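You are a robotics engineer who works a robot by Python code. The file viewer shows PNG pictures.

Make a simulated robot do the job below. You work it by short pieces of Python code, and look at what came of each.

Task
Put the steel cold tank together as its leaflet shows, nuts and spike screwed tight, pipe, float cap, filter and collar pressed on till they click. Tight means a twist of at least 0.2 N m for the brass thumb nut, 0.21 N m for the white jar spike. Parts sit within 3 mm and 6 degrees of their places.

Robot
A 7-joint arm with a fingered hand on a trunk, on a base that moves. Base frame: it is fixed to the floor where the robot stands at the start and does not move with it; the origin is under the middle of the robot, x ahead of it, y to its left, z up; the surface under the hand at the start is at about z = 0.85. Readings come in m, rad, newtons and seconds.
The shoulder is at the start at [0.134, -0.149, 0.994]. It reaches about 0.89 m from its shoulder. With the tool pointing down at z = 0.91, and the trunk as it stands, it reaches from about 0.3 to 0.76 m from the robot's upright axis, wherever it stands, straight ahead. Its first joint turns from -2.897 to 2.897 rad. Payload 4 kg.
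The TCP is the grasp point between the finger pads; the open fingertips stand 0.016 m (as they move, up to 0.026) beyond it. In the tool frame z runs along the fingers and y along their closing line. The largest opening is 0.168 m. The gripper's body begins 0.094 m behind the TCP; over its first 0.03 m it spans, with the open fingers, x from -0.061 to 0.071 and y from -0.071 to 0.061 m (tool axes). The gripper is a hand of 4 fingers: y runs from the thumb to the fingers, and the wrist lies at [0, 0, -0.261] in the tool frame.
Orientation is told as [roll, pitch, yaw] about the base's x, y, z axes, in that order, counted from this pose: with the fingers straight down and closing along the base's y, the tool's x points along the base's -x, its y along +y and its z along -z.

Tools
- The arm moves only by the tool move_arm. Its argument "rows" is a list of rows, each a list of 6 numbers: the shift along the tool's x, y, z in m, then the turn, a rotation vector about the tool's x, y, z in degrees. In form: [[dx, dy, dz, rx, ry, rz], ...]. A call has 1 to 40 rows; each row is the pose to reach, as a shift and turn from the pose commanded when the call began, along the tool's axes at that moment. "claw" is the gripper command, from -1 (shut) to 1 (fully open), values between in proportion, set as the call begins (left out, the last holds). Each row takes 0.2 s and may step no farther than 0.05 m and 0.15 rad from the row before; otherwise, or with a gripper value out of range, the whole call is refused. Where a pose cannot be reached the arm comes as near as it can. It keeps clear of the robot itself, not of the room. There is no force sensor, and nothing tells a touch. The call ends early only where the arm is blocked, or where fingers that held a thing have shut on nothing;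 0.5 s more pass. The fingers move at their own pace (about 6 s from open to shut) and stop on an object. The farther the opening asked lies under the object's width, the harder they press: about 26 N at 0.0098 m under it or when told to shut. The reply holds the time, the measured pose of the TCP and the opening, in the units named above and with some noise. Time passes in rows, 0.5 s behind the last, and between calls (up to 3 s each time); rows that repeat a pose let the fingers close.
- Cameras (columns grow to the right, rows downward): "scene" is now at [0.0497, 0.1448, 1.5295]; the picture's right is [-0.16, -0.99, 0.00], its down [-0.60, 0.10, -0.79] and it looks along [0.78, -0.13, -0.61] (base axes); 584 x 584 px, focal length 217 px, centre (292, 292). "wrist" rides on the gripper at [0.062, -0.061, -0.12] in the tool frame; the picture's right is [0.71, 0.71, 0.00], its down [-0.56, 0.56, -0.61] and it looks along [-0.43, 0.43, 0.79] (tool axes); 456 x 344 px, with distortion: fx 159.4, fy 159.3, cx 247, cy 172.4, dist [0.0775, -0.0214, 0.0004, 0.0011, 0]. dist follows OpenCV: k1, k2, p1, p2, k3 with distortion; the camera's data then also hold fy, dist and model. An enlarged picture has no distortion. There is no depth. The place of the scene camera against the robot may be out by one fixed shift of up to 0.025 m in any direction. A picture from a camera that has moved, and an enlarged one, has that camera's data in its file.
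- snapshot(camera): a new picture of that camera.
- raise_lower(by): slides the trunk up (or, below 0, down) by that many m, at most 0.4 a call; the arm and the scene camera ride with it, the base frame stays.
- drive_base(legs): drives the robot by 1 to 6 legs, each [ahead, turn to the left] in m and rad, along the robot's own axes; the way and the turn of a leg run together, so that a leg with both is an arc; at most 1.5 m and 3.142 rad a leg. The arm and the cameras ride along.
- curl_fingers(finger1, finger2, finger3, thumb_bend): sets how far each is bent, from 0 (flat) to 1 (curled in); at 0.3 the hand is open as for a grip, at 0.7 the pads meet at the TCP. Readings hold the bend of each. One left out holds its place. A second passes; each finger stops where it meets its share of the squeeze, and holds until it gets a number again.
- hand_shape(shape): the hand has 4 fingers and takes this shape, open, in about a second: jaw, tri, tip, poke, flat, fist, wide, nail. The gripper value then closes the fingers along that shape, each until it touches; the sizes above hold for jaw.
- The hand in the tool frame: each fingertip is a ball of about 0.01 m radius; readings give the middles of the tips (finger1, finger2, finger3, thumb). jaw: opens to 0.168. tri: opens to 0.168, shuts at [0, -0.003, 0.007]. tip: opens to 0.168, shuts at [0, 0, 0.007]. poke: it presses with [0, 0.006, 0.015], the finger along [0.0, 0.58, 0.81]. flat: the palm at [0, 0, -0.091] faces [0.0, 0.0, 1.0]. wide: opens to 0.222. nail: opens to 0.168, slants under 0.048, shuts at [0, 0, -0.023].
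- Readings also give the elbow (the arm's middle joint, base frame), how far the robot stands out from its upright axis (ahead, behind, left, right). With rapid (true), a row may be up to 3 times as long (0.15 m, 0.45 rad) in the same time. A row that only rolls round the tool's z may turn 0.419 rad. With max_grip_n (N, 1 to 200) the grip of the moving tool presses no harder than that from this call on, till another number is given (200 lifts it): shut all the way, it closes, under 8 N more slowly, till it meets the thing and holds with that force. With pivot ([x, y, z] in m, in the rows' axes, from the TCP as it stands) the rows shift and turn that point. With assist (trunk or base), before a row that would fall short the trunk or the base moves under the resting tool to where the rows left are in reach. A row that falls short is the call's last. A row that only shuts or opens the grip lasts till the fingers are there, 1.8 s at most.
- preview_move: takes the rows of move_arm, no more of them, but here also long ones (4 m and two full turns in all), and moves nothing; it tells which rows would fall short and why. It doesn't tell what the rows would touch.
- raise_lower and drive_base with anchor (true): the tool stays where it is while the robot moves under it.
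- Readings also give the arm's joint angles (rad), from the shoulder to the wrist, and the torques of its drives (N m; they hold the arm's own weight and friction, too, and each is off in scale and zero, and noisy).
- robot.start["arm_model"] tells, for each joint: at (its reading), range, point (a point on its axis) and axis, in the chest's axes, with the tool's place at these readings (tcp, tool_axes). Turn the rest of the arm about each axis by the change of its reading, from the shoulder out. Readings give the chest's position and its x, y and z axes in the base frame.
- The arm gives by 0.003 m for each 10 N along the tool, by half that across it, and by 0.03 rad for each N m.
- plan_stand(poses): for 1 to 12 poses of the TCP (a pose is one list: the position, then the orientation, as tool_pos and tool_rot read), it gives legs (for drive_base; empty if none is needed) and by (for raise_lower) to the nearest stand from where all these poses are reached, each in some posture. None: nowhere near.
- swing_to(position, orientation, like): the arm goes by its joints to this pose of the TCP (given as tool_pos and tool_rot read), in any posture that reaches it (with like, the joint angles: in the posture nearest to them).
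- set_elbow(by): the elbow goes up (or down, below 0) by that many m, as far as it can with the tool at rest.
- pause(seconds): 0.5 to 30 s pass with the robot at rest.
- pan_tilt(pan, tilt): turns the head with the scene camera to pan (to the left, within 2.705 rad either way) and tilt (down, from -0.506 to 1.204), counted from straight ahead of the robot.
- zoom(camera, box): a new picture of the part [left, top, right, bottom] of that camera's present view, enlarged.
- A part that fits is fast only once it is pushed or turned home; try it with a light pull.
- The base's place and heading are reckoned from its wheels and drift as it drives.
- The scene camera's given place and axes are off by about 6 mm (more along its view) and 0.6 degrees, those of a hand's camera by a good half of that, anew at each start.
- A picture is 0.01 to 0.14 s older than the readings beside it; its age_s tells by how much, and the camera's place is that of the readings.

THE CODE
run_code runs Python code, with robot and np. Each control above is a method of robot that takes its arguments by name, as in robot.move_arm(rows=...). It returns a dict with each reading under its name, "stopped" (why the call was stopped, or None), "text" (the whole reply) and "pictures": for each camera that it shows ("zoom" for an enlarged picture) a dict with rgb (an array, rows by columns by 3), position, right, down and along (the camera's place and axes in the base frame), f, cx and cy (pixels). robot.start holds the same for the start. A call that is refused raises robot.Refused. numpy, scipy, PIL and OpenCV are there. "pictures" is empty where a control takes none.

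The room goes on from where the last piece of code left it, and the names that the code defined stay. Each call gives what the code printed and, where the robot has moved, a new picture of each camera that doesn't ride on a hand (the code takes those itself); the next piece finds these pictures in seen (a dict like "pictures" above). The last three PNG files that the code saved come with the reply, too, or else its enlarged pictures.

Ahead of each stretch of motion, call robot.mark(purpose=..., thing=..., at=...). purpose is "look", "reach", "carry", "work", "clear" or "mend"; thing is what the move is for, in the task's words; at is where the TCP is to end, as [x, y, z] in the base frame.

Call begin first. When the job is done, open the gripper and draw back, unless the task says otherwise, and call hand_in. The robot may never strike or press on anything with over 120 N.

Request:
begin()

```text
The code runs in /workdir/runs/start0.
time: 0.0
tool_pos: [0.3764, -0.138, 1.1126]
tool_rot: [0.0, -0.002, 0.0]
finger_gap: 0.1677
shape: jaw
bend: [0.3, 0.3, 0.3, 0.3]
fingertips: [[0.0928, -0.0008, 0.0064], [0.0001, 0.0926, 0.0066], [-0.0928, 0.0001, 0.0069], [0.0005, -0.0938, 0.0075]]
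joint angles: [1.11, -0.892, -0.208, 1.778, -0.991, 1.571, -0.796]
joint torques: [-0.08, -0.02, -5.48, -5.98, 0.08, 0.07, 0.12]
elbow: [0.1174, -0.1434, 1.3396]
trunk travel left (down, up): [-0.557, 0.033]
robot x, y, heading: [-0.0003, -0.003, -0.005]
stands out: [0.48, 0.255, 0.267, 0.267]
chest position: [0.0006, 0.0001, 1.0731]
chest axes: [[1.0, 0.0, 0.0], [0.0, 1.0, 0.0], [0.0, 0.0, 1.0]]
head pan, tilt: [-0.164, 0.653]
at 0 s; pictures: scene
```

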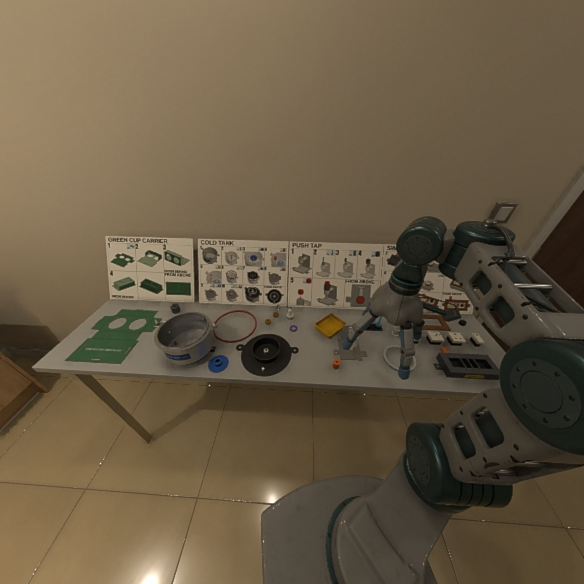

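```python
from PIL import Image
import json
print(robot.start.keys())
print(robot.start['arm_model'])
def save(p,name):
    Image.fromarray(np.asarray(p['rgb']).astype(np.uint8)).save(name)
def Z(box,name=None,cam='scene'):
    r=robot.zoom(camera=cam,box=box)
    p=r['pictures']['zoom']
    if name: save(p,name)
    return p
p=Z([195,225,295,325],'a.png'); print({k:v for k,v in p.items() if k!='rgb'}, p['rgb'].shape)
p=Z([145,285,245,385],'b.png')
p=Z([225,285,325,385],'c.png')
```

```text
dict_keys(['stopped', 'text', 'time', 'tool_pos', 'tool_rot', 'finger_gap', 'shape', 'bend', 'fingertips', 'joint angles', 'joint torques', 'elbow', 'trunk travel left (down, up)', 'robot x, y, heading', 'stands out', 'chest position', 'chest axes', 'head pan, tilt', 'pictures', 'arm_model'])
{'at': [1.10933, -0.89274, -0.20839, 1.77919, -0.99117, 1.5708, -0.79639], 'range': [[-2.86234, 2.86234], [-2.35619, 2.35619], [-1.46608, 2.05949], [0.03491, 2.56563], [-1.46608, 1.46608], [-2.00713, 2.00713], [-3.00197, 3.00197]], 'point': [[0.06, 0.0, -0.1597], [0.1339, -0.1486, -0.0797], [0.1339, -0.1486, 0.0001], [0.1153, -0.1445, 0.2641], [0.3219, -0.19, 0.3001], [0.3754, -0.1376, 0.3001], [0.3754, -0.1376, 0.2301]], 'axis': [[0.0, 0.0, -1.0], [0.0, 0.0, -1.0], [0.215, 0.9766, 0.0], [0.215, 0.9766, 0.0], [0.0, 0.0, -1.0], [-0.6993, 0.7148, 0.0], [0.0, 0.0, -1.0]], 'slides': [False, False, False, False, False, False, False], 'tcp': [0.3754, -0.1376, 0.0393], 'tool_axes': [[-1.0, 0.0, 0.0], [0.0, 1.0, 0.0], [0.0, 0.0, -1.0]]}
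{'position': array([0.0497, 0.1448, 1.5295]), 'right': array([-0.1635, -0.9865,  0.    ]), 'down': array([-0.5994,  0.0994, -0.7943]), 'along': array([ 0.7836, -0.1299, -0.6075]), 'f': 1267.7, 'cx': 566.5, 'cy': 391.3, 'age_s': 0.024} (584, 584, 3)
at 0 s; pictures: a.png, b.png, c.png
```

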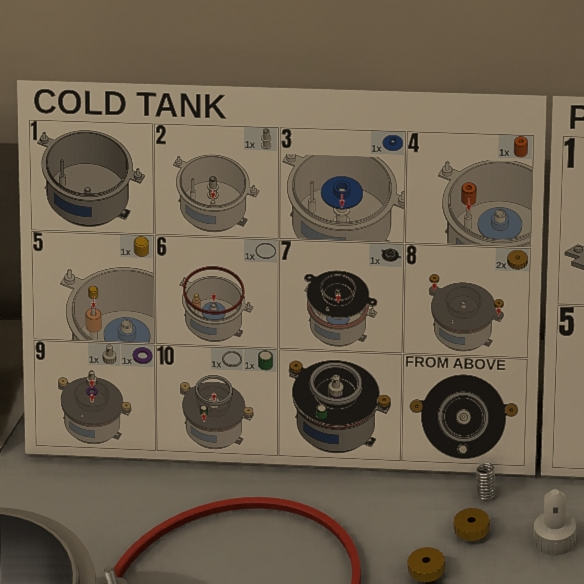

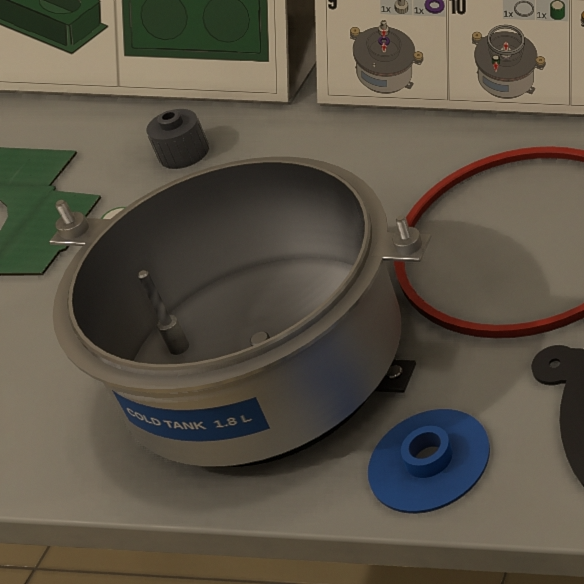

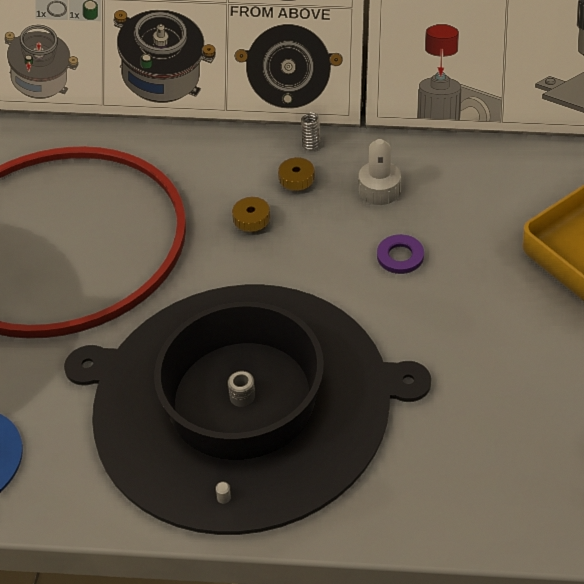

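```python
p=Z([197,240,245,288],'a.png')
p=Z([240,240,290,290],'b.png')
p=Z([197,264,245,312],'c.png')
```

```text
at 0 s; pictures: a.png, b.png, c.png
```

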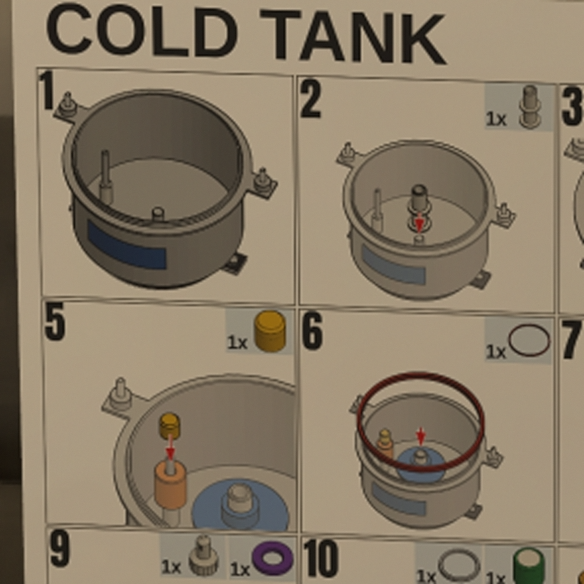

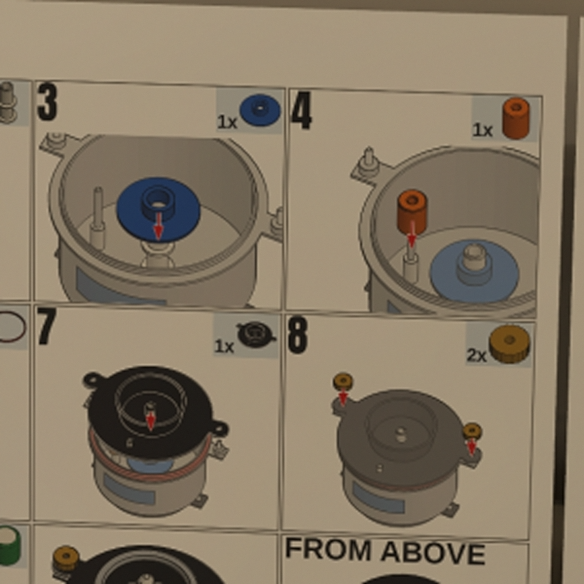

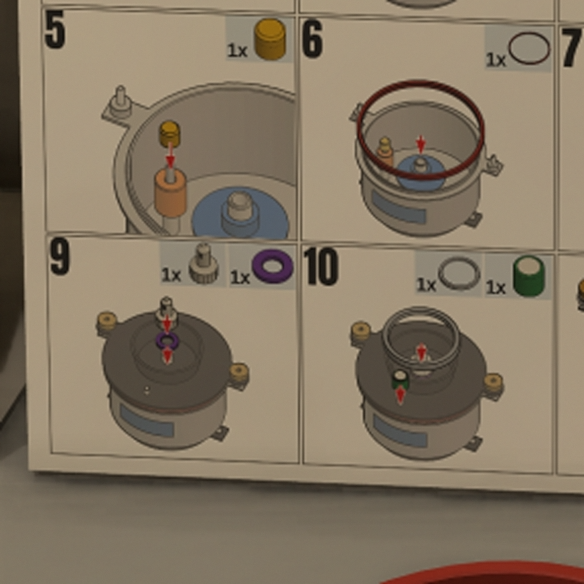

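```python
p=Z([240,264,290,314],'a.png')
p=Z([300,285,400,385],'b.png')
p=Z([380,280,500,400],'c.png')
```

```text
at 0 s; pictures: a.png, b.png, c.png
```

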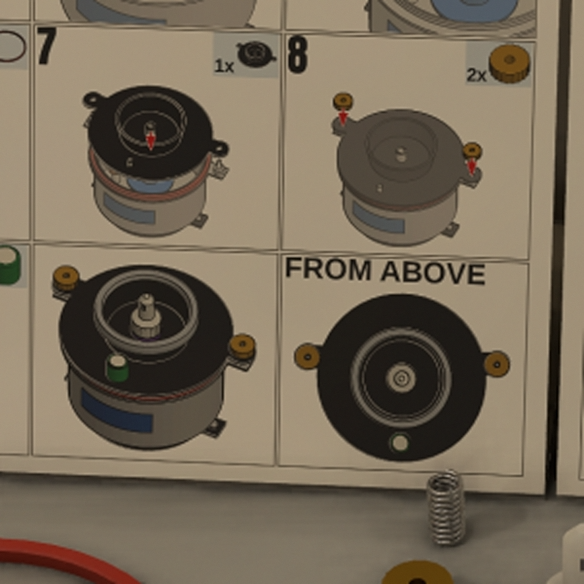

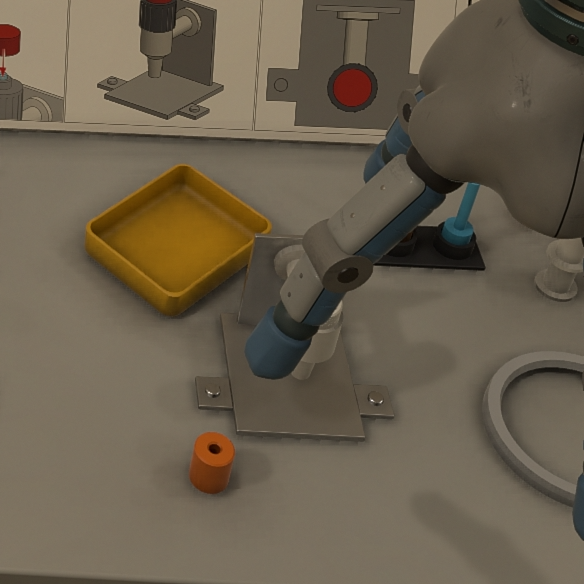

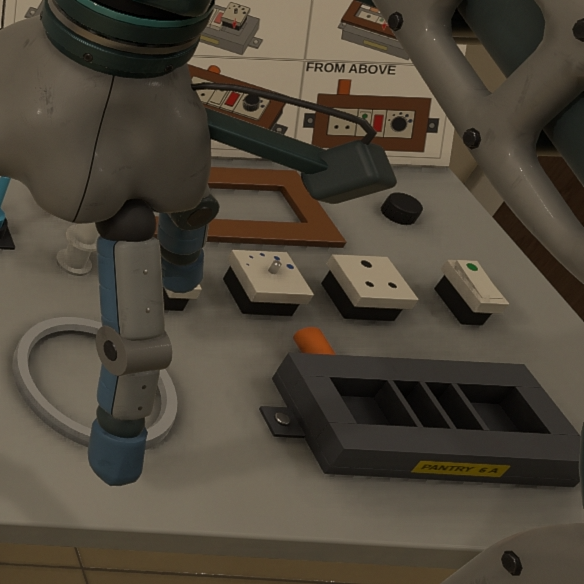

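```python
r=robot.snapshot(camera='wrist'); w=r['pictures']['wrist']; print({k:v for k,v in w.items() if k!='rgb'})
Image.fromarray(w['rgb']).resize((1368,1032),Image.LANCZOS).save('a.png')
p=Z([60,285,180,385],'b.png')
p=Z([150,300,190,340],'c.png')
```

```text
{'position': array([ 0.3135, -0.1976,  1.2323]), 'right': array([-7.071e-01,  7.071e-01,  6.000e-04]), 'down': array([0.5575, 0.5571, 0.6155]), 'along': array([ 0.4349,  0.4356, -0.7882]), 'f': 159.4, 'cx': 247.0, 'cy': 172.4, 'fy': 159.3, 'dist': array([ 0.0775, -0.0214,  0.0004,  0.0011,  0.    ]), 'model': 'radial', 'age_s': 0.026}
at 0 s; pictures: a.png, b.png, c.png
```

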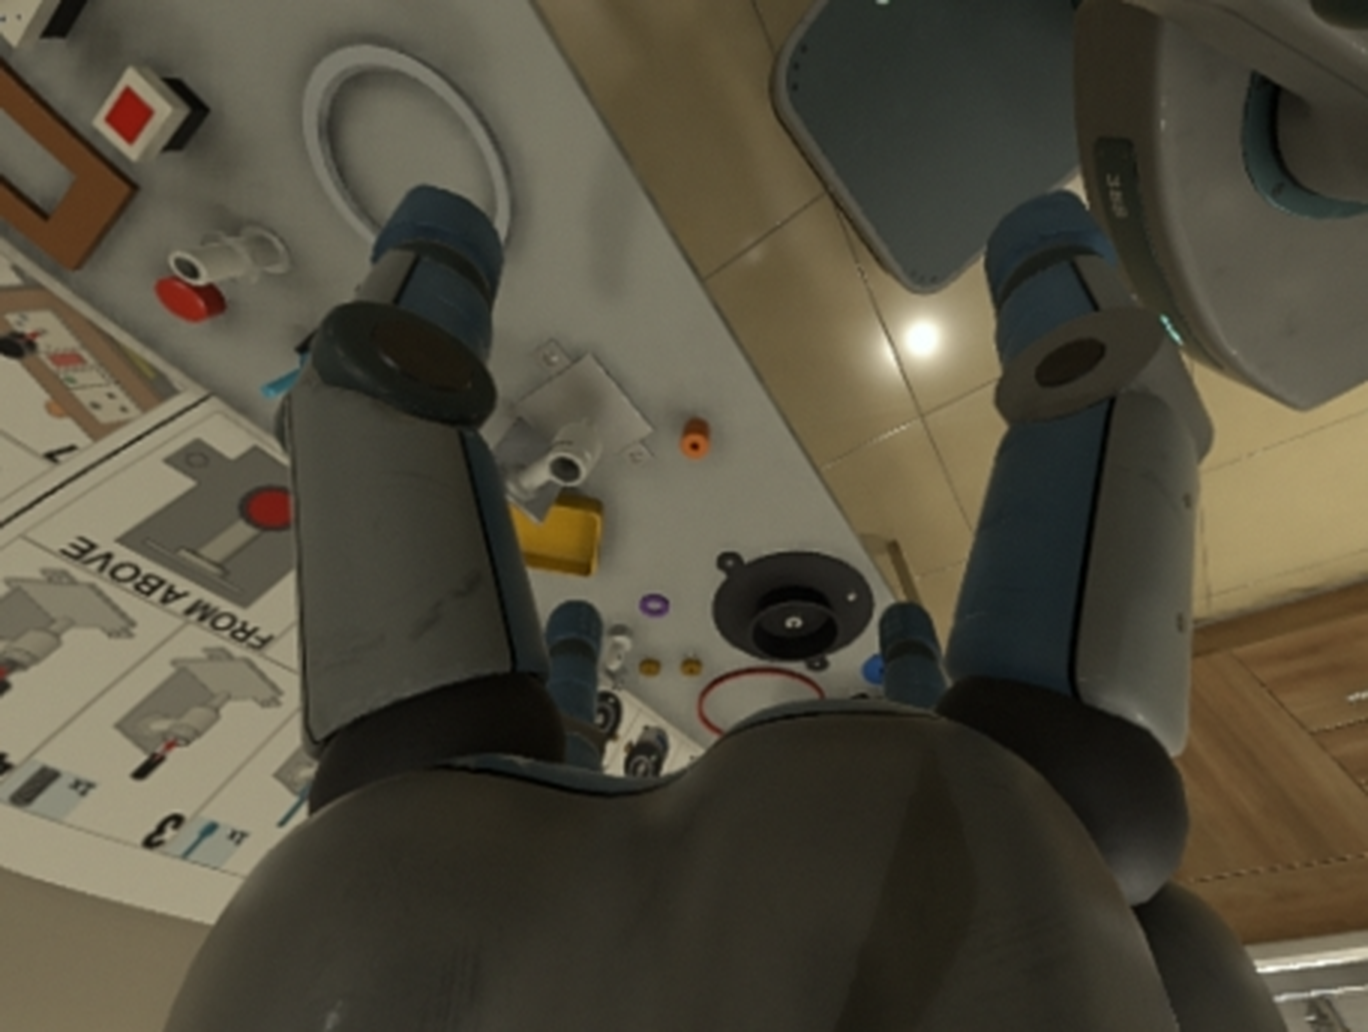

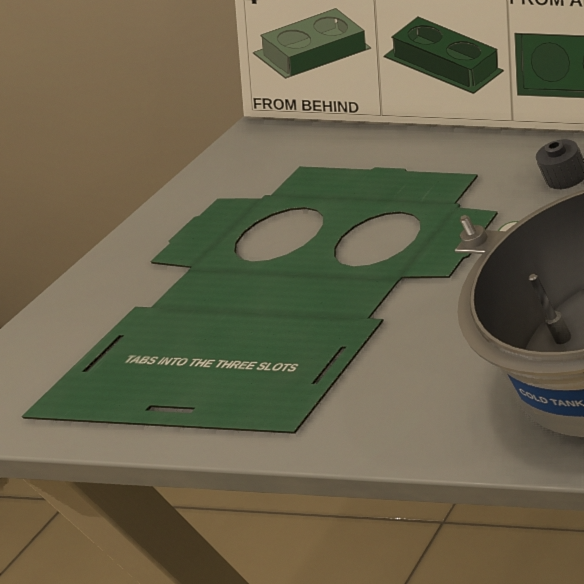

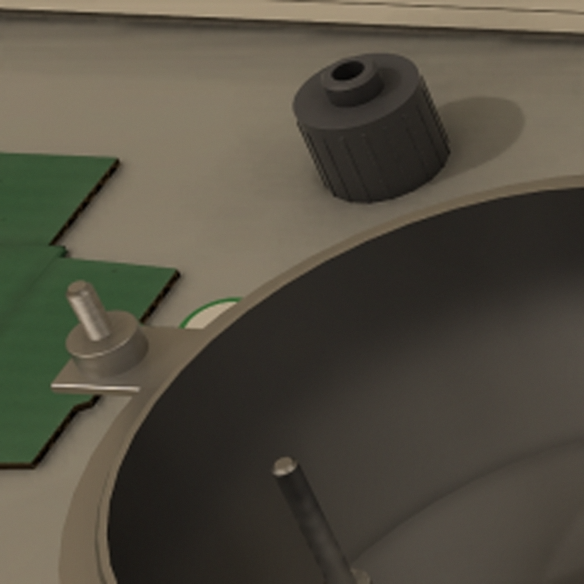

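```python
import cv2
from scipy.spatial.transform import Rotation as Rot
np.set_printoptions(precision=4,suppress=True,linewidth=150)
def ray(p,u,v):
    if 'dist' in p and p.get('dist') is not None:
        K=np.array([[p['f'],0,p['cx']],[0,p.get('fy',p['f']),p['cy']],[0,0,1]])
        xy=cv2.undistortPointsIter(np.array([[[u,v]]],float),K,np.array(p['dist'],float),None,None,(3,50,1e-9))[0,0]
    else:
        xy=((u-p['cx'])/p['f'],(v-p['cy'])/p['f'])
    d=np.array(p['along'])+xy[0]*np.array(p['right'])+xy[1]*np.array(p['down'])
    return np.array(p['position']),d/np.linalg.norm(d)
def onz(p,u,v,z):
    o,d=ray(p,u,v); return o+d*(z-o[2])/d[2]
def proj(p,X):
    X=np.atleast_2d(X)-p['position']
    x=X@p['right']/(X@p['along']); y=X@p['down']/(X@p['along'])
    if p.get('dist') is not None:
        k1,k2,p1,p2,k3=p['dist']; r2=x*x+y*y; g=1+k1*r2+k2*r2**2+k3*r2**3
        x,y=x*g+2*p1*x*y+p2*(r2+2*x*x), y*g+p1*(r2+2*y*y)+2*p2*x*y
    return np.c_[p['cx']+p['f']*x,p['cy']+p.get('fy',p['f'])*y]
S0=robot.start['pictures']['scene']
for n,(u,v) in dict(tank=(190,352),blue=(218,364),lid=(266,354),ring=(236,326),nut1=(268,323),nut2=(276,316),spike=(290,317),washer=(293.5,328.5),flt=(336,366.5),collar=(400,358),pipe=(395.5,333),filt=(167,328),knob=(176,310),tableFL=(33,367),tableF=(300,383),tableFR=(480,391),tableB=(290,306),tableBL=(110,309)).items():
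    print(n,onz(S0,u,v,0.85))
```

```text
tank [0.6205 0.4415 0.85  ]
blue [0.5495 0.3315 0.85  ]
lid [0.5644 0.1583 0.85  ]
ring [0.7292 0.2749 0.85  ]
nut1 [0.7246 0.1385 0.85  ]
nut2 [0.7625 0.0996 0.85  ]
spike [0.7458 0.0385 0.85  ]
washer [0.6748 0.0348 0.85  ]
flt [ 0.4703 -0.0835  0.85  ]
collar [ 0.4659 -0.3278  0.85  ]
pipe [ 0.5811 -0.3768  0.85  ]
filt [0.7652 0.5627 0.85  ]
knob [0.8785 0.5539 0.85  ]
tableFL [0.6442 0.978  0.85  ]
tableF [0.43   0.0548 0.85  ]
tableFR [ 0.308  -0.5131  0.85  ]
tableB [0.8197 0.0268 0.85  ]
tableBL [0.9362 0.86   0.85  ]
at 0 s; pictures: none, as the robot has not moved
```

```python
import time,pickle,os
t=time.time()
p=Z([40,50,116,107],'a.png','wrist'); print({k:v for k,v in p.items() if k!='rgb'}, p['rgb'].shape,time.time()-t)
p=Z([330,250,470,390],'b.png')
p=Z([375,305,415,345],'c.png')
r=robot.zoom(camera='wrist',box=[0,0,228,172]); print(r.keys()); print(r['text'])
for n,(u,v) in dict(a=(262,513),b=(300,487),c=(340,477),d=(375,476)).items(): print(n,onz(S0,u,v,0.9))
print(os.cpu_count())
```

```text
{'position': array([ 0.3135, -0.1976,  1.2323]), 'right': array([-0.7071,  0.7071,  0.0006]), 'down': array([0.5575, 0.5571, 0.6155]), 'along': array([ 0.4349,  0.4356, -0.7882]), 'f': 1017.2, 'cx': 1243.9, 'cy': 738.9, 'age_s': 0.026} (347, 456, 3) 0.5144670009613037
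dict_keys(['stopped', 'text', '1.98 times; it has an f, cx and cy of its own', 'pictures'])
1.98 times; it has an f, cx and cy of its own
a [0.1368 0.1926 0.9   ]
b [0.1637 0.1081 0.9   ]
c [0.1657 0.0157 0.9   ]
d [ 0.1544 -0.063   0.9   ]
2
at 0 s; pictures: a.png, b.png, c.png
```

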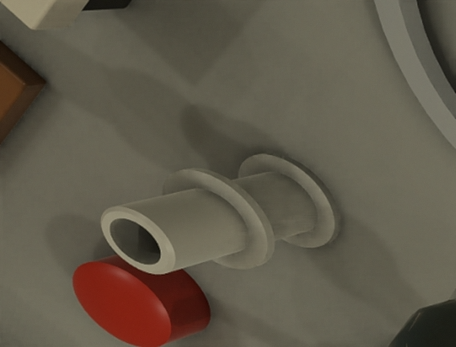

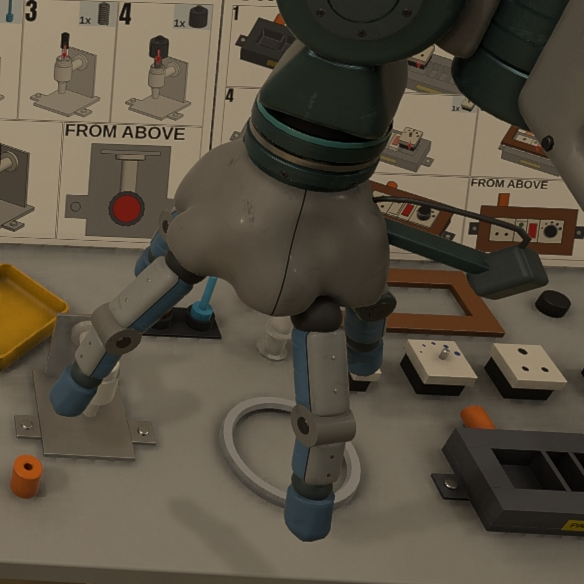

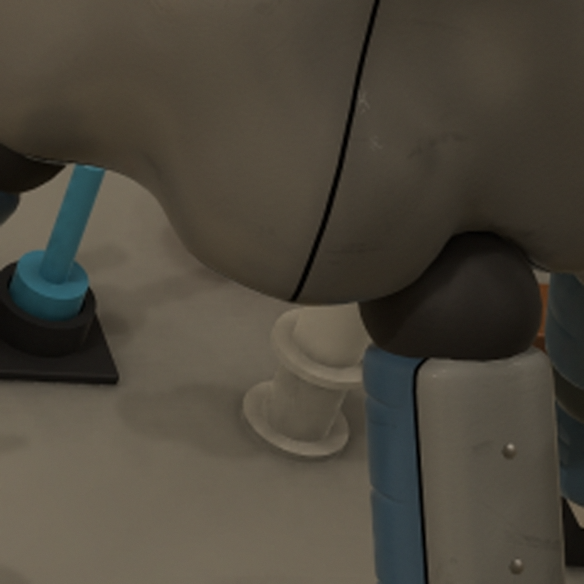

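```python
lib='''
import cv2,pickle,os,time
import numpy as np
from PIL import Image
from scipy.spatial.transform import Rotation as Rot
from scipy.optimize import least_squares
from scipy import ndimage
R0=np.diag([-1.,1,-1])
def Rtool(rpy): return Rot.from_euler('xyz',rpy).as_matrix()@R0
def rpy_of(R): return Rot.from_matrix(R@R0.T).as_euler('xyz')
def camR(p):
    M=np.array([p['right'],p['down'],p['along']],float).T
    U,_,Vt=np.linalg.svd(M); return U@Vt
def mk(pos,R,f,cx,cy,rgb=None): return dict(position=np.array(pos,float),right=R[:,0],down=R[:,1],along=R[:,2],f=f,cx=cx,cy=cy,rgb=rgb)
def warp_to(ps,q,size):
    W,H=size
    uu,vv=np.meshgrid(np.arange(W)+.5,np.arange(H)+.5)
    D=np.stack([(uu-q['cx'])/q['f'],(vv-q['cy'])/q['f'],np.ones_like(uu)],-1)@camR(q).T
    out=np.zeros((H,W,3),np.uint8); best=np.zeros((H,W))
    for p in ps:
        d=D@camR(p); z=np.maximum(d[...,2],1e-6)
        u=p['cx']+p['f']*d[...,0]/z; v=p['cy']+p['f']*d[...,1]/z
        h,w=p['rgb'].shape[:2]
        m=np.minimum(np.minimum(u,w-u),np.minimum(v,h-v))
        s=m>best
        if not s.any(): continue
        im=cv2.remap(p['rgb'],(u-.5).astype(np.float32),(v-.5).astype(np.float32),cv2.INTER_CUBIC,borderMode=cv2.BORDER_REPLICATE)
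        out[s]=im[s]; best[s]=m[s]
    q=dict(q); q['rgb']=out; return q
def lookat(ps,X,half,n=700):
    if isinstance(ps,dict): ps=[ps]
    o=ps[0]['position']; a=np.array(X)-o; dist=np.linalg.norm(a); a/=dist
    r=np.cross(a,[0,0,1.]); r/=np.linalg.norm(r); d=np.cross(a,r)
    return warp_to(ps,mk(o,np.array([r,d,a]).T,n/2*dist/half,n/2,n/2),(n,n))
def circ(c,r,n=90,a0=0,a1=360,ax=None):
    t=np.radians(np.linspace(a0,a1,n))
    e1,e2=np.array([1.,0,0]),np.array([0,1.,0])
    if ax is not None:
        ax=np.array(ax)/np.linalg.norm(ax); e2=np.cross(ax,e1); e2/=np.linalg.norm(e2); e1=np.cross(e2,ax)
    return np.array(c)+r*(np.outer(np.cos(t),e1)+np.outer(np.sin(t),e2))
def bright(im,g=0.7):
    im=im.astype(np.float32); hi=np.percentile(im,99.7)
    return (255*np.clip(im/hi,0,1)**g).astype(np.uint8)
def draw(p,curves=(),pts=(),g=0.8,dots=True):
    im=bright(p['rgb'],g).copy()
    cols=[(0,255,0),(255,0,255),(0,255,255),(255,255,0),(255,0,0)]
    for i,c in enumerate(curves):
        uv=proj(p,c)-.5
        if dots:
            for a in uv:
                if abs(a).max()<1e4: cv2.circle(im,tuple(int(x) for x in np.round(a*16)),10,cols[i%5],-1,cv2.LINE_AA,4)
        else: cv2.polylines(im,[np.round(uv*16).astype(np.int32)],False,cols[i%5],1,cv2.LINE_AA,4)
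    for X in pts:
        a=proj(p,X)[0]-.5
        cv2.drawMarker(im,tuple(int(x) for x in np.round(a)),(255,0,0),cv2.MARKER_CROSS,12,1)
    return im
def out(name,*ims,cols=None):
    ims=[i['rgb'] if isinstance(i,dict) else i for i in ims]
    cols=cols or len(ims); h=max(i.shape[0] for i in ims); w=max(i.shape[1] for i in ims)
    rows=-(-len(ims)//cols); M=np.zeros((rows*h,cols*w,3),np.uint8)
    for k,i in enumerate(ims): M[k//cols*h:k//cols*h+i.shape[0],k%cols*w:k%cols*w+i.shape[1]]=i
    Image.fromarray(M).save(name)
def tiles(cam,box,zoom=6):
    W,H=(584,584) if cam=='scene' else (456,344)
    w,h=W/zoom,H/zoom
    l,t,r,b=max(box[0],0),max(box[1],0),min(box[2],W),min(box[3],H)
    ov=0.97 if cam=='scene' else 0.86
    def starts(a,b,w,W):
        n=1 if b-a<=w else int(np.ceil((b-a-w)/(w*ov)))+1
        s=[(a+b-w)/2] if n==1 else np.linspace(a,b-w,n)
        return [int(np.clip(round(x),0,W-int(w))) for x in s]
    return [robot.zoom(camera=cam,box=[x,y,x+int(w),y+int(h)])['pictures']['zoom'] for y in starts(t,b,h,H) for x in starts(l,r,w,W)]
def tri(rays):
    A=np.zeros((3,3));b=np.zeros(3)
    for o,d in rays:
        M=np.eye(3)-np.outer(d,d);A+=M;b+=M@o
    X=np.linalg.solve(A,b)
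    return X,[float(np.linalg.norm(np.cross(X-o,d))) for o,d in rays]
'''
open('lib.py','w').write(lib); exec(lib)
t=time.time()
TS0=tiles('scene',[100,230,500,400])
TW0=tiles('wrist',[0,0,320,260],4)
print(len(TS0),len(TW0),time.time()-t)
pickle.dump((TS0,TW0),open('start.pkl','wb'))
def ortho(ps,x0,x1,y0,y1,z,res):
    # picture: up = +x, left = +y
    xs=np.arange(x1,x0,-res)-res/2; ys=np.arange(y1,y0,-res)-res/2
    Y,X=np.meshgrid(ys,xs); P=np.stack([X,Y,np.full_like(X,z)],-1)
    o=np.zeros(X.shape+(3,),np.uint8); best=np.zeros(X.shape)
    for p in ps:
        d=(P-p['position'])@camR(p); zz=np.maximum(d[...,2],1e-6)
        u=p['cx']+p['f']*d[...,0]/zz; v=p['cy']+p['f']*d[...,1]/zz
        h,w=p['rgb'].shape[:2]; m=np.minimum(np.minimum(u,w-u),np.minimum(v,h-v)); s=m>best
        if not s.any(): continue
        im=cv2.remap(p['rgb'],(u-.5).astype(np.float32),(v-.5).astype(np.float32),cv2.INTER_CUBIC,borderMode=cv2.BORDER_REPLICATE)
        o[s]=im[s]; best[s]=m[s]
    return o
a=ortho(TS0,0.3,0.9,-0.55,0.45,0.85,0.0007); b=ortho(TW0,0.3,0.9,-0.55,0.45,0.85,0.0007)
out('a.png',bright(a)); out('b.png',bright(b))
```

```text
10 16 18.02738308906555
at 0 s; pictures: a.png, b.png
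```

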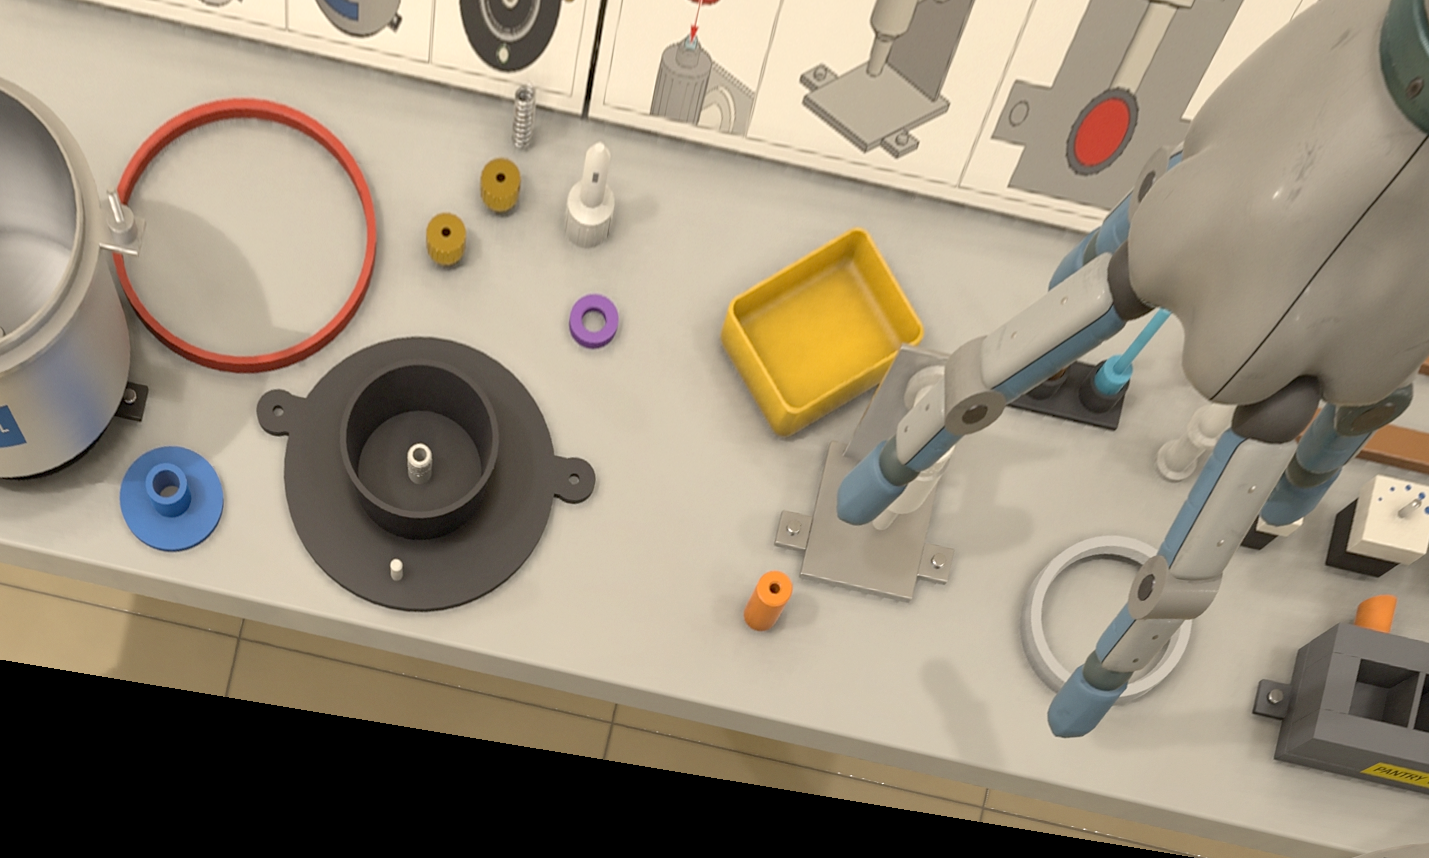

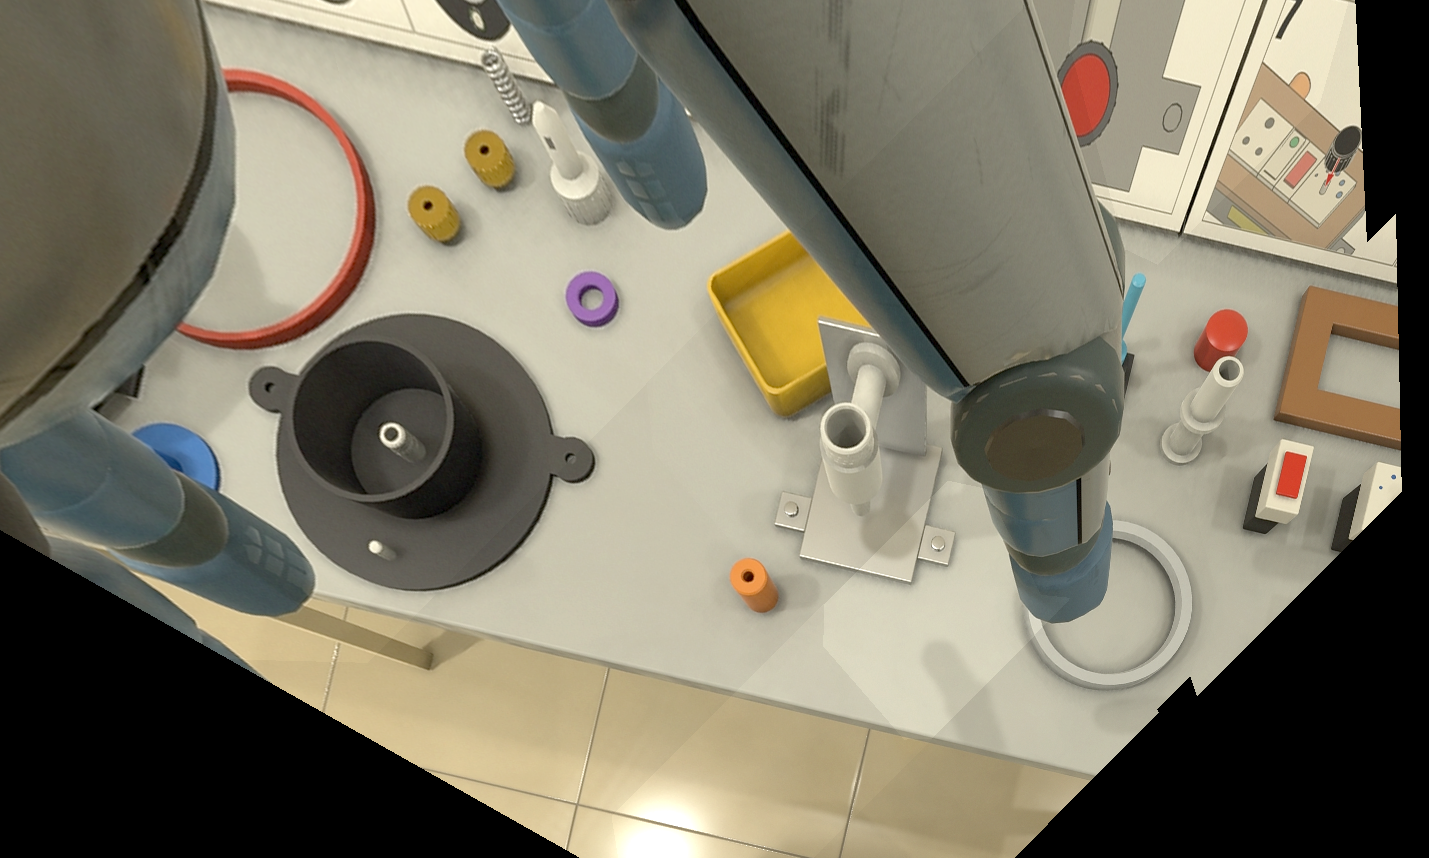

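```python
print(np.array([p['position'] for p in TW0]).std(0), np.array([p['position'] for p in TS0]).std(0))
r=robot.snapshot(camera='wrist'); print(r.keys(), r['text'], r['pictures']['wrist']['position'])
print([m for m in dir(robot) if not m.startswith('_')])
lib2='''
AM=robot.start['arm_model']
def fk(q,chest=(0,0,1.0731),heading=0,all=False):
    R=np.eye(3);t=np.zeros(3);P=[];A=[]
    for i in range(7):
        p=R@np.array(AM['point'][i])+t; a=R@np.array(AM['axis'][i]); a/=np.linalg.norm(a)
        P.append(p);A.append(a)
        Ri=Rot.from_rotvec(a*(q[i]-AM['at'][i])).as_matrix()
        R=Ri@R; t=Ri@(t-p)+p
    H=Rot.from_euler('z',heading).as_matrix()
    pos=H@(R@np.array(AM['tcp'])+t)+chest; Rt=H@R@np.array(AM['tool_axes']).T
    if all: return pos,Rt,np.array(P)@H.T+chest,np.array(A)@H.T
    return pos,Rt
'''
open('lib2.py','w').write(lib2); exec(lib2)
s=robot.start
pos,R=fk(s['joint angles'],s['chest position']); print(pos,rpy_of(R), pos+R@[0.0615,-0.0615,-0.12])
print(s['joint angles'],s['tool_pos'],s['tool_rot'])
for poses in ([[0.59,-0.377,0.9,0,0,0],[0.63,0.44,1.05,0,0,0.8],[0.78,0.56,0.87,0,0,0.8]],[[0.48,-0.33,0.87,0,0,0],[0.63,0.44,1.05,0,0,0.8],[0.78,0.56,0.87,0,0,0.8],[0.78,0.56,1.05,0,0,0.8]]):
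    print(robot.plan_stand(poses=poses)['text'])
print(robot.preview_move(rows=[[-0.214,-0.24,0.2,0,0,0]]))
```

```text
[0. 0. 0.] [0. 0. 0.]
dict_keys(['stopped', 'text', 'taken', 'pictures']) taken [ 0.3135 -0.1976  1.2323]
['Refused', 'start']
[ 0.3762 -0.138   1.1126] [-0.0003 -0.0006 -0.002 ] [ 0.3145 -0.1993  1.2326]
[1.11, -0.892, -0.208, 1.778, -0.991, 1.571, -0.796] [0.3764, -0.138, 1.1126] [0.0, -0.002, 0.0]
legs: [[0.0, 0.785], [0.3182, 0.0], [0.0, -0.262]]
by: 0.0
legs: [[0.0, 0.927], [0.375, 0.0], [0.0, -0.403]]
by: 0.0
{'stopped': None, 'text': 'every row is in reach\nfingertips at the last pose, as now bent (base frame): [[0.496, -0.378, 0.906], [0.589, -0.285, 0.906], [0.682, -0.378, 0.906], [0.589, -0.471, 0.906]]', 'every row is in reach': '', 'fingertips at the last pose, as now bent (base frame)': [[0.496, -0.378, 0.906], [0.589, -0.285, 0.906], [0.682, -0.378, 0.906], [0.589, -0.471, 0.906]], 'pictures': {}}
at 0 s; pictures: scene
```

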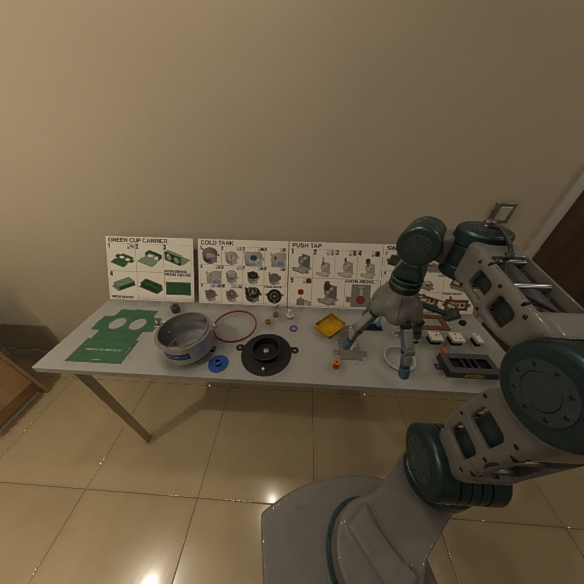

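```python
lib3='''
def grad_img(p,s=1.0):
    im=p['rgb'].astype(np.float32); im=np.sqrt(im+4)*16
    return ndimage.gaussian_filter(im,(s,s,0),order=(0,1,0)),ndimage.gaussian_filter(im,(s,s,0),order=(1,0,0))
def samp(G,uv):
    sh=uv.shape[:-1]; m=(uv.reshape(1,-1,2)-.5).astype(np.float32)
    res=[cv2.remap(G,m[:,i:i+30000,0],m[:,i:i+30000,1],cv2.INTER_LINEAR) for i in range(0,m.shape[1],30000)]
    return np.concatenate(res,1).reshape(sh+(3,))
def normals(uv):
    t=np.gradient(uv,axis=0); t/=np.linalg.norm(t,axis=1)[:,None]+1e-12
    return np.c_[t[:,1],-t[:,0]]
def find_edges(p,c,w,s=1.5):
    if p.get('_s')!=s: p['_G']=grad_img(p,s); p['_s']=s
    Gx,Gy=p['_G']; uv=proj(p,c); n=normals(uv); k=np.arange(-w,w+.01,.5)
    P=uv[:,None]+k[None,:,None]*n[:,None]
    gx,gy=samp(Gx,P),samp(Gy,P)
    g=np.linalg.norm(gx*n[:,None,0:1]+gy*n[:,None,1:2],axis=-1); gt=np.linalg.norm(gx*n[:,None,1:2]-gy*n[:,None,0:1],axis=-1)
    sc=(g-gt)*np.exp(-.5*(k/(w*.8))**2)
    pk=np.zeros_like(g,bool); pk[:,2:-2]=(g[:,2:-2]>=g[:,1:-3])&(g[:,2:-2]>=g[:,3:-1]); sc[~pk]=-1
    j=np.clip(sc.argmax(1),2,len(k)-3); i=np.arange(len(uv))
    a,b,c_=g[i,j-2],g[i,j],g[i,j+2]; d=np.clip((a-c_)/(2*(a-2*b+c_)-1e-9),-.5,.5)
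    return uv+(k[j]+d)[:,None]*n,n,np.maximum(sc[i,j],0)
def fit(model,x0,ws=(10,6,4,3),s=1.5,thr=0.4,prior=None):
    # model(x)-> list of (pic,curve)
    x=np.array(x0,float); x00=x.copy()
    for w in ws:
        E=[find_edges(p,c,w,s) for p,c in model(x)]
        W=np.concatenate([np.clip(e[2]/thr-.5,0,1) for e in E])
        def res(x):
            r=W*np.concatenate([((proj(p,c)-e[0])*e[1]).sum(1) for (p,c),e in zip(model(x),E)])
            return np.r_[r,(x-x00)/(np.array(prior) if prior is not None else 1.0)]
        so=least_squares(res,x,loss='cauchy',f_scale=max(w/5,.6),x_scale=1e-3); x=so.x
    r=so.fun[:len(W)]
    return x,dict(inl=round(float(((abs(r)<1)&(W>.5)).mean()),2),med=round(float(np.median(abs(r[W>.5]))),2) if (W>.5).any() else 9)
def az(p,c): d=p['position']-np.array(c); return np.degrees(np.arctan2(d[1],d[0]))
def near(p,c,r,h=85,n=40,ax=None): a=az(p,c); return circ(c,r,n,a-h,a+h,ax)
def far(p,c,r,h=85,n=40,ax=None): a=az(p,c)+180; return circ(c,r,n,a-h,a+h,ax)
def sides(p,c0,c1,r,n=15):
    c0,c1=np.array(c0,float),np.array(c1,float); ax=(c1-c0)/np.linalg.norm(c1-c0)
    d=p['position']-c0; d=d-ax*(d@ax); D=np.linalg.norm(d); d/=D; e=np.cross(ax,d); ca=r/D; sa=np.sqrt(1-ca*ca)
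    L=np.linspace(c0,c1,n); return [L+r*(ca*d+sa*e),L+r*(ca*d-sa*e)]
def show(model,x,pics,**k): 
    M=model(x); return [draw(p,[c for q,c in M if q is p],**k) for p in pics]
'''
open('lib3.py','w').write(lib3); exec(lib3)
q=lookat(TW0,[0.59,-0.377,0.88],0.045)
def m(x):
    X,Y,r0,h1,r1,h2,r2,r3=x
    return [(q,near(q,[X,Y,.852],r0,130)),(q,near(q,[X,Y,.85+h1],r1,130)),(q,circ([X,Y,.85+h2],r3,40))]+[(q,s) for s in sides(q,[X,Y,.855+h1],[X,Y,.847+h2],r2)]
x,i=fit(m,[0.5895,-0.3775,0.0135,0.03,0.0135,0.06,0.009,0.006],ws=(20,12,6,4)); print(x,i)
out('a.png',bright(q['rgb']),*show(m,x,[q]))
q2=lookat(TS0,[0.61,0.43,0.91],0.12,900); out('b.png',bright(q2['rgb']))
```

```text
[ 0.5885 -0.3765  0.0139  0.0321  0.0141  0.0612  0.0091  0.0061] {'inl': 0.85, 'med': 0.36}
at 0 s; pictures: a.png, b.png
```

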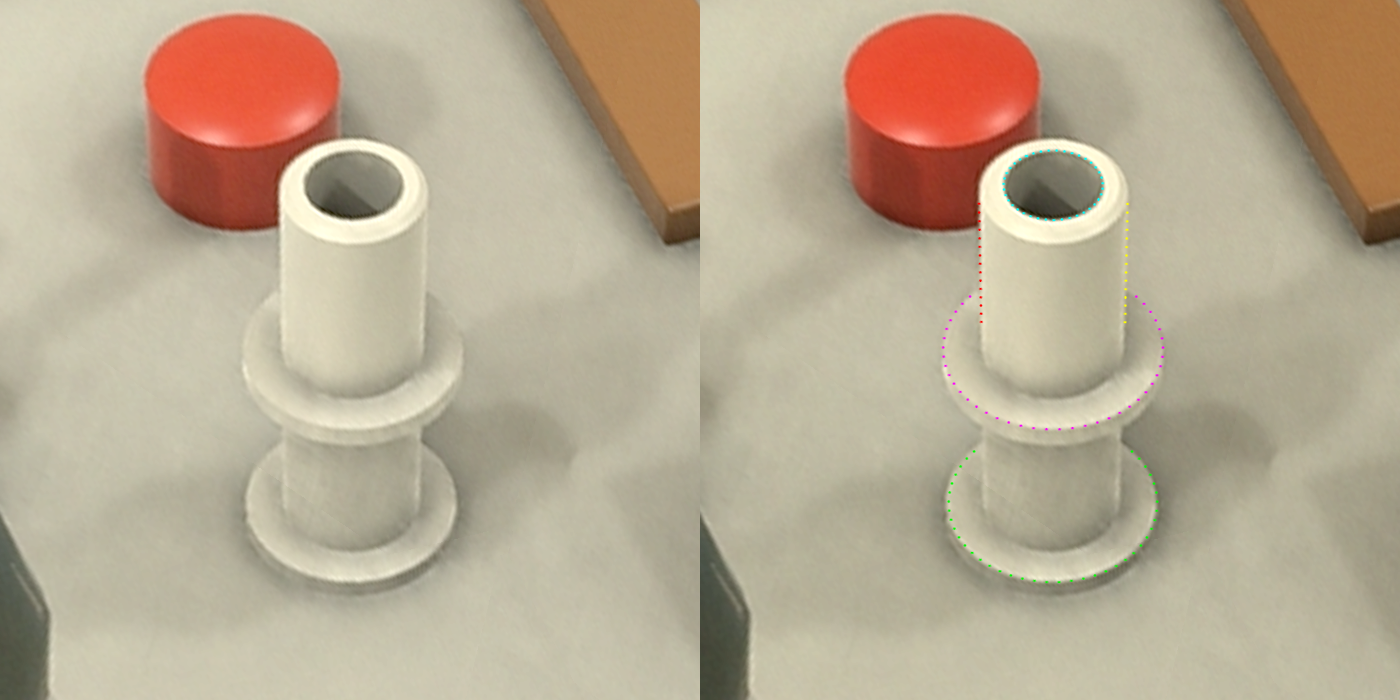

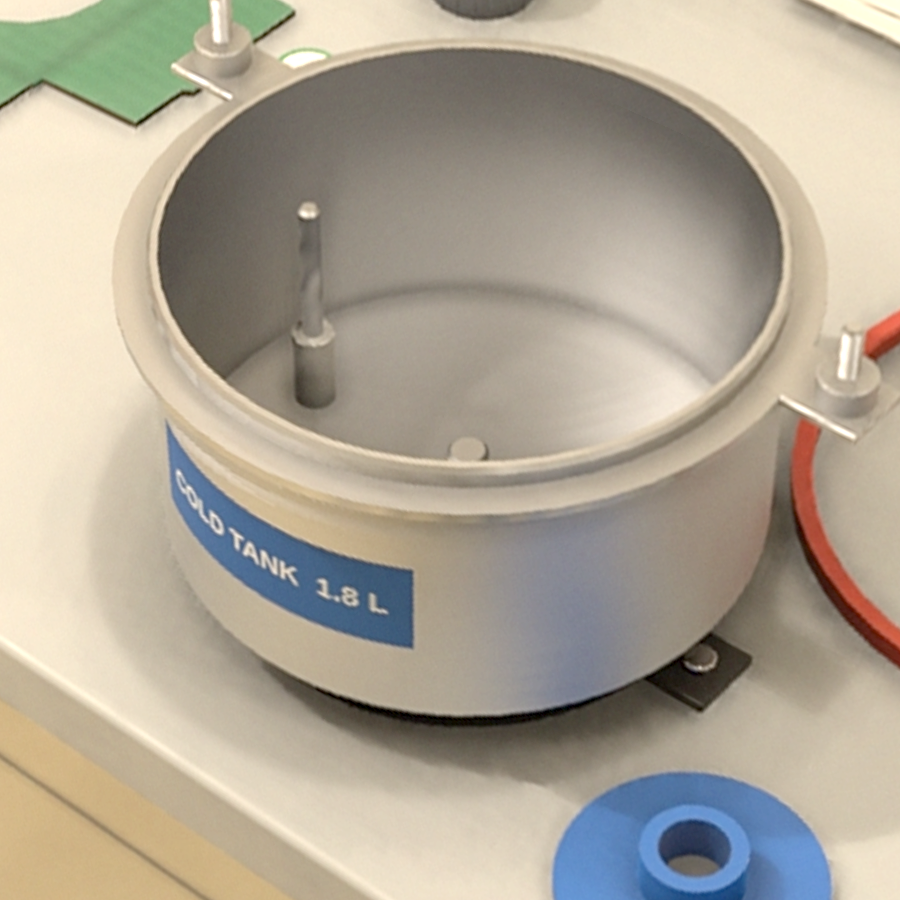

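```python
lib4='''
def Ry(deg): return Rtool([0,0,np.radians(deg)])
def claw_of(w): return float(np.clip(2*w/0.168-1,-1,1))
def plan(wps,v=0.18,wv=0.65,blend=0.05,acc=0.35,start=None):
    # wps: list of (pos, yaw_deg[, tilt rotvec in base frame (rad)])
    st=start or CMD
    P=[np.r_[st['p'],np.radians(st['yaw']),st['tilt']]]
    for w in wps: P.append(np.r_[w[0],np.radians(w[1]),(w[2] if len(w)>2 else P[-1][4:])])
    P=np.array(P); pts=[P[0]]
    for i in range(1,len(P)-1):
        a,b=P[i-1]-P[i],P[i+1]-P[i]; la,lb=np.linalg.norm(a[:3]),np.linalg.norm(b[:3])
        A=P[i]+a*min(.5,blend/max(la,1e-6)); B=P[i]+b*min(.5,blend/max(lb,1e-6))
        for t in np.linspace(0,1,20): pts.append((1-t)**2*A+2*t*(1-t)*P[i]+t*t*B)
    pts.append(P[-1]); pts=np.array(pts); d=np.diff(pts,axis=0)
    dt=np.maximum(np.linalg.norm(d[:,:3],axis=1)/v,np.linalg.norm(d[:,3:],axis=1)/wv)+1e-9
    s=np.r_[0,np.cumsum(dt)]; T=s[-1]; ta=min(v/acc,np.sqrt(T*v/acc)); ta=max(ta,.1)
    Tt=max(T+ta,2*ta); n=max(1,int(np.ceil(Tt/0.2)))
    tt=np.linspace(0,Tt,2001); vel=np.clip(np.minimum(tt,Tt-tt)/ta,0,1); cs=np.cumsum(vel); cs=cs/cs[-1]*T
    ss=np.interp(np.linspace(0,Tt,n+1)[1:],tt,cs)
    return np.array([np.interp(ss,s,pts[:,k]) for k in range(pts.shape[1])]).T
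def Rof(x): return Rot.from_rotvec([x[4],x[5],0]).as_matrix()@Rtool([0,0,x[3]])
def cmdR(): return Rof(np.r_[CMD['p'],np.radians(CMD['yaw']),CMD['tilt']])
def to_rows(X):
    R=cmdR()
    return [[float(a) for a in np.r_[R.T@(x[:3]-CMD['p']),np.degrees(Rot.from_matrix(R.T@Rof(x)).as_rotvec())]] for x in X]
def brief(r):
    print('t',r['time'],'stop',r['stopped'],'pos',r['tool_pos'],'err mm',np.round((np.array(r['tool_pos'])-CMD['p'])*1e3,1),'rot',np.round(np.degrees(r['tool_rot']),2),'gap',r['finger_gap'])
    print('  q',r['joint angles'],'tq',r['joint torques'],'chest',r['chest position'])
def run(X,quiet=False,**k):
    global LAST
    for i in range(0,len(X),40):
        Xi=X[i:i+40]
        r=robot.move_arm(rows=to_rows(Xi),**k); x=Xi[-1]
        CMD.update(p=x[:3].copy(),yaw=float(np.degrees(x[3])),tilt=x[4:].copy())
        LAST=r; LOG.append((dict(CMD),{a:b for a,b in r.items() if a!='pictures'}))
        if not quiet: brief(r)
        if r['stopped'] or 'short' in r['text']: print(r['text']); raise RuntimeError('stopped')
        k.pop('claw',None)
    return r
def go(wps,v=0.18,wv=0.65,blend=0.05,w=None,quiet=False,**k):
    if w is not None: k['claw']=claw_of(w)
    return run(plan(wps,v,wv,blend),quiet,**k)
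def here(): return np.r_[CMD['p'],np.radians(CMD['yaw']),CMD['tilt']]
def grip(w,n=1,**k):
    r=run(np.array([here()]*n),claw=claw_of(w),**k); print('  tips',r['fingertips'],r['bend']); return r
def prev(wps,**k):
    X=plan(wps,**k); idx=np.unique(np.linspace(0,len(X)-1,min(40,len(X))).round().astype(int))
    print(robot.preview_move(rows=to_rows(X[idx]))['text'])
def mark(purpose,thing,at): robot.mark(purpose=purpose,thing=thing,at=[round(float(a),4) for a in at])
def snap(cam): return robot.snapshot(camera=cam)['pictures'][cam]
def view(cam,X,half,zoom=6):
    s=snap(cam); a=np.array(X)-s['position']; a/=np.linalg.norm(a); r=np.cross(a,[0,0,1.]); r/=np.linalg.norm(r); d=np.cross(a,r)
    uv=proj(s,np.array([np.array(X)+half*(i*r+j*d) for i in(-1,1) for j in(-1,1)]))
    return tiles(cam,[*uv.min(0),*uv.max(0)],zoom)
def keep(name,cam,ps):
    VIEWS[name]=dict(cam=cam,ps=ps,cmd=dict(CMD),read=LOG[-1][1]); pickle.dump(VIEWS[name],open('v_%s.pkl'%name,'wb')); return ps
'''
open('lib4.py','w').write(lib4); exec(lib4)
CMD=dict(p=np.array([0.3754,-0.1376,1.1124]),yaw=0.,tilt=np.zeros(2)); LOG=[(dict(CMD),{a:b for a,b in robot.start.items() if a!='pictures'})]; VIEWS={}
keep('s0','scene',TS0); keep('w0','wrist',TW0)
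T=[0.5885,-0.3765,0.955]
mark('reach','pipe',[0.5885,-0.3765,0.91])
r=go([([0.5885,-0.3765,1.01],0),(T,0)],v=0.11,w=0.05)
print(r['text']); print(r['pictures'].keys())
w=snap('wrist'); print(w['position'],camR(w))
Image.fromarray(w['rgb']).resize((912,688),Image.LANCZOS).save('a.png')
```

```text
t 4.3 stop None pos [0.5892, -0.375, 0.9545] err mm [ 0.7  1.5 -0.5] rot [ 0.   -0.11  0.  ] gap 0.0495
  q [0.625, -0.01, 0.698, 1.122, 0.0, 1.323, -2.185] tq [-0.53, -0.2, -16.57, -6.13, 0.18, -0.07, 0.14] chest [0.0006, 0.0, 1.0728]
time: 4.3
tool_pos: [0.5892, -0.375, 0.9545]
tool_rot: [0.0, -0.002, 0.0]
finger_gap: 0.0495
shape: jaw
bend: [0.58, 0.58, 0.58, 0.58]
fingertips: [[0.0337, -0.0005, 0.0071], [-0.0002, 0.0341, 0.0066], [-0.034, 0.0001, 0.0067], [-0.0004, -0.0341, 0.0072]]
joint angles: [0.625, -0.01, 0.698, 1.122, 0.0, 1.323, -2.185]
joint torques: [-0.53, -0.2, -16.57, -6.13, 0.18, -0.07, 0.14]
elbow: [0.3567, -0.2075, 1.2484]
joints allow a turn about the tool's z of: [6.283, -0.873]
trunk travel left (down, up): [-0.557, 0.033]
robot x, y, heading: [-0.0003, -0.003, -0.005]
stands out: [0.669, 0.255, 0.267, 0.46]
chest position: [0.0006, 0.0, 1.0728]
chest axes: [[1.0, 0.0, 0.0], [0.0, 1.0, 0.0001], [0.0, -0.0001, 1.0]]
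head pan, tilt: [-0.164, 0.653]
dict_keys([])
[ 0.5263 -0.436   1.0751] [[-0.7073  0.5578  0.4344]
 [ 0.707   0.5573  0.4354]
 [ 0.0008  0.615  -0.7885]]
at 4 s; pictures: scene, a.png
```

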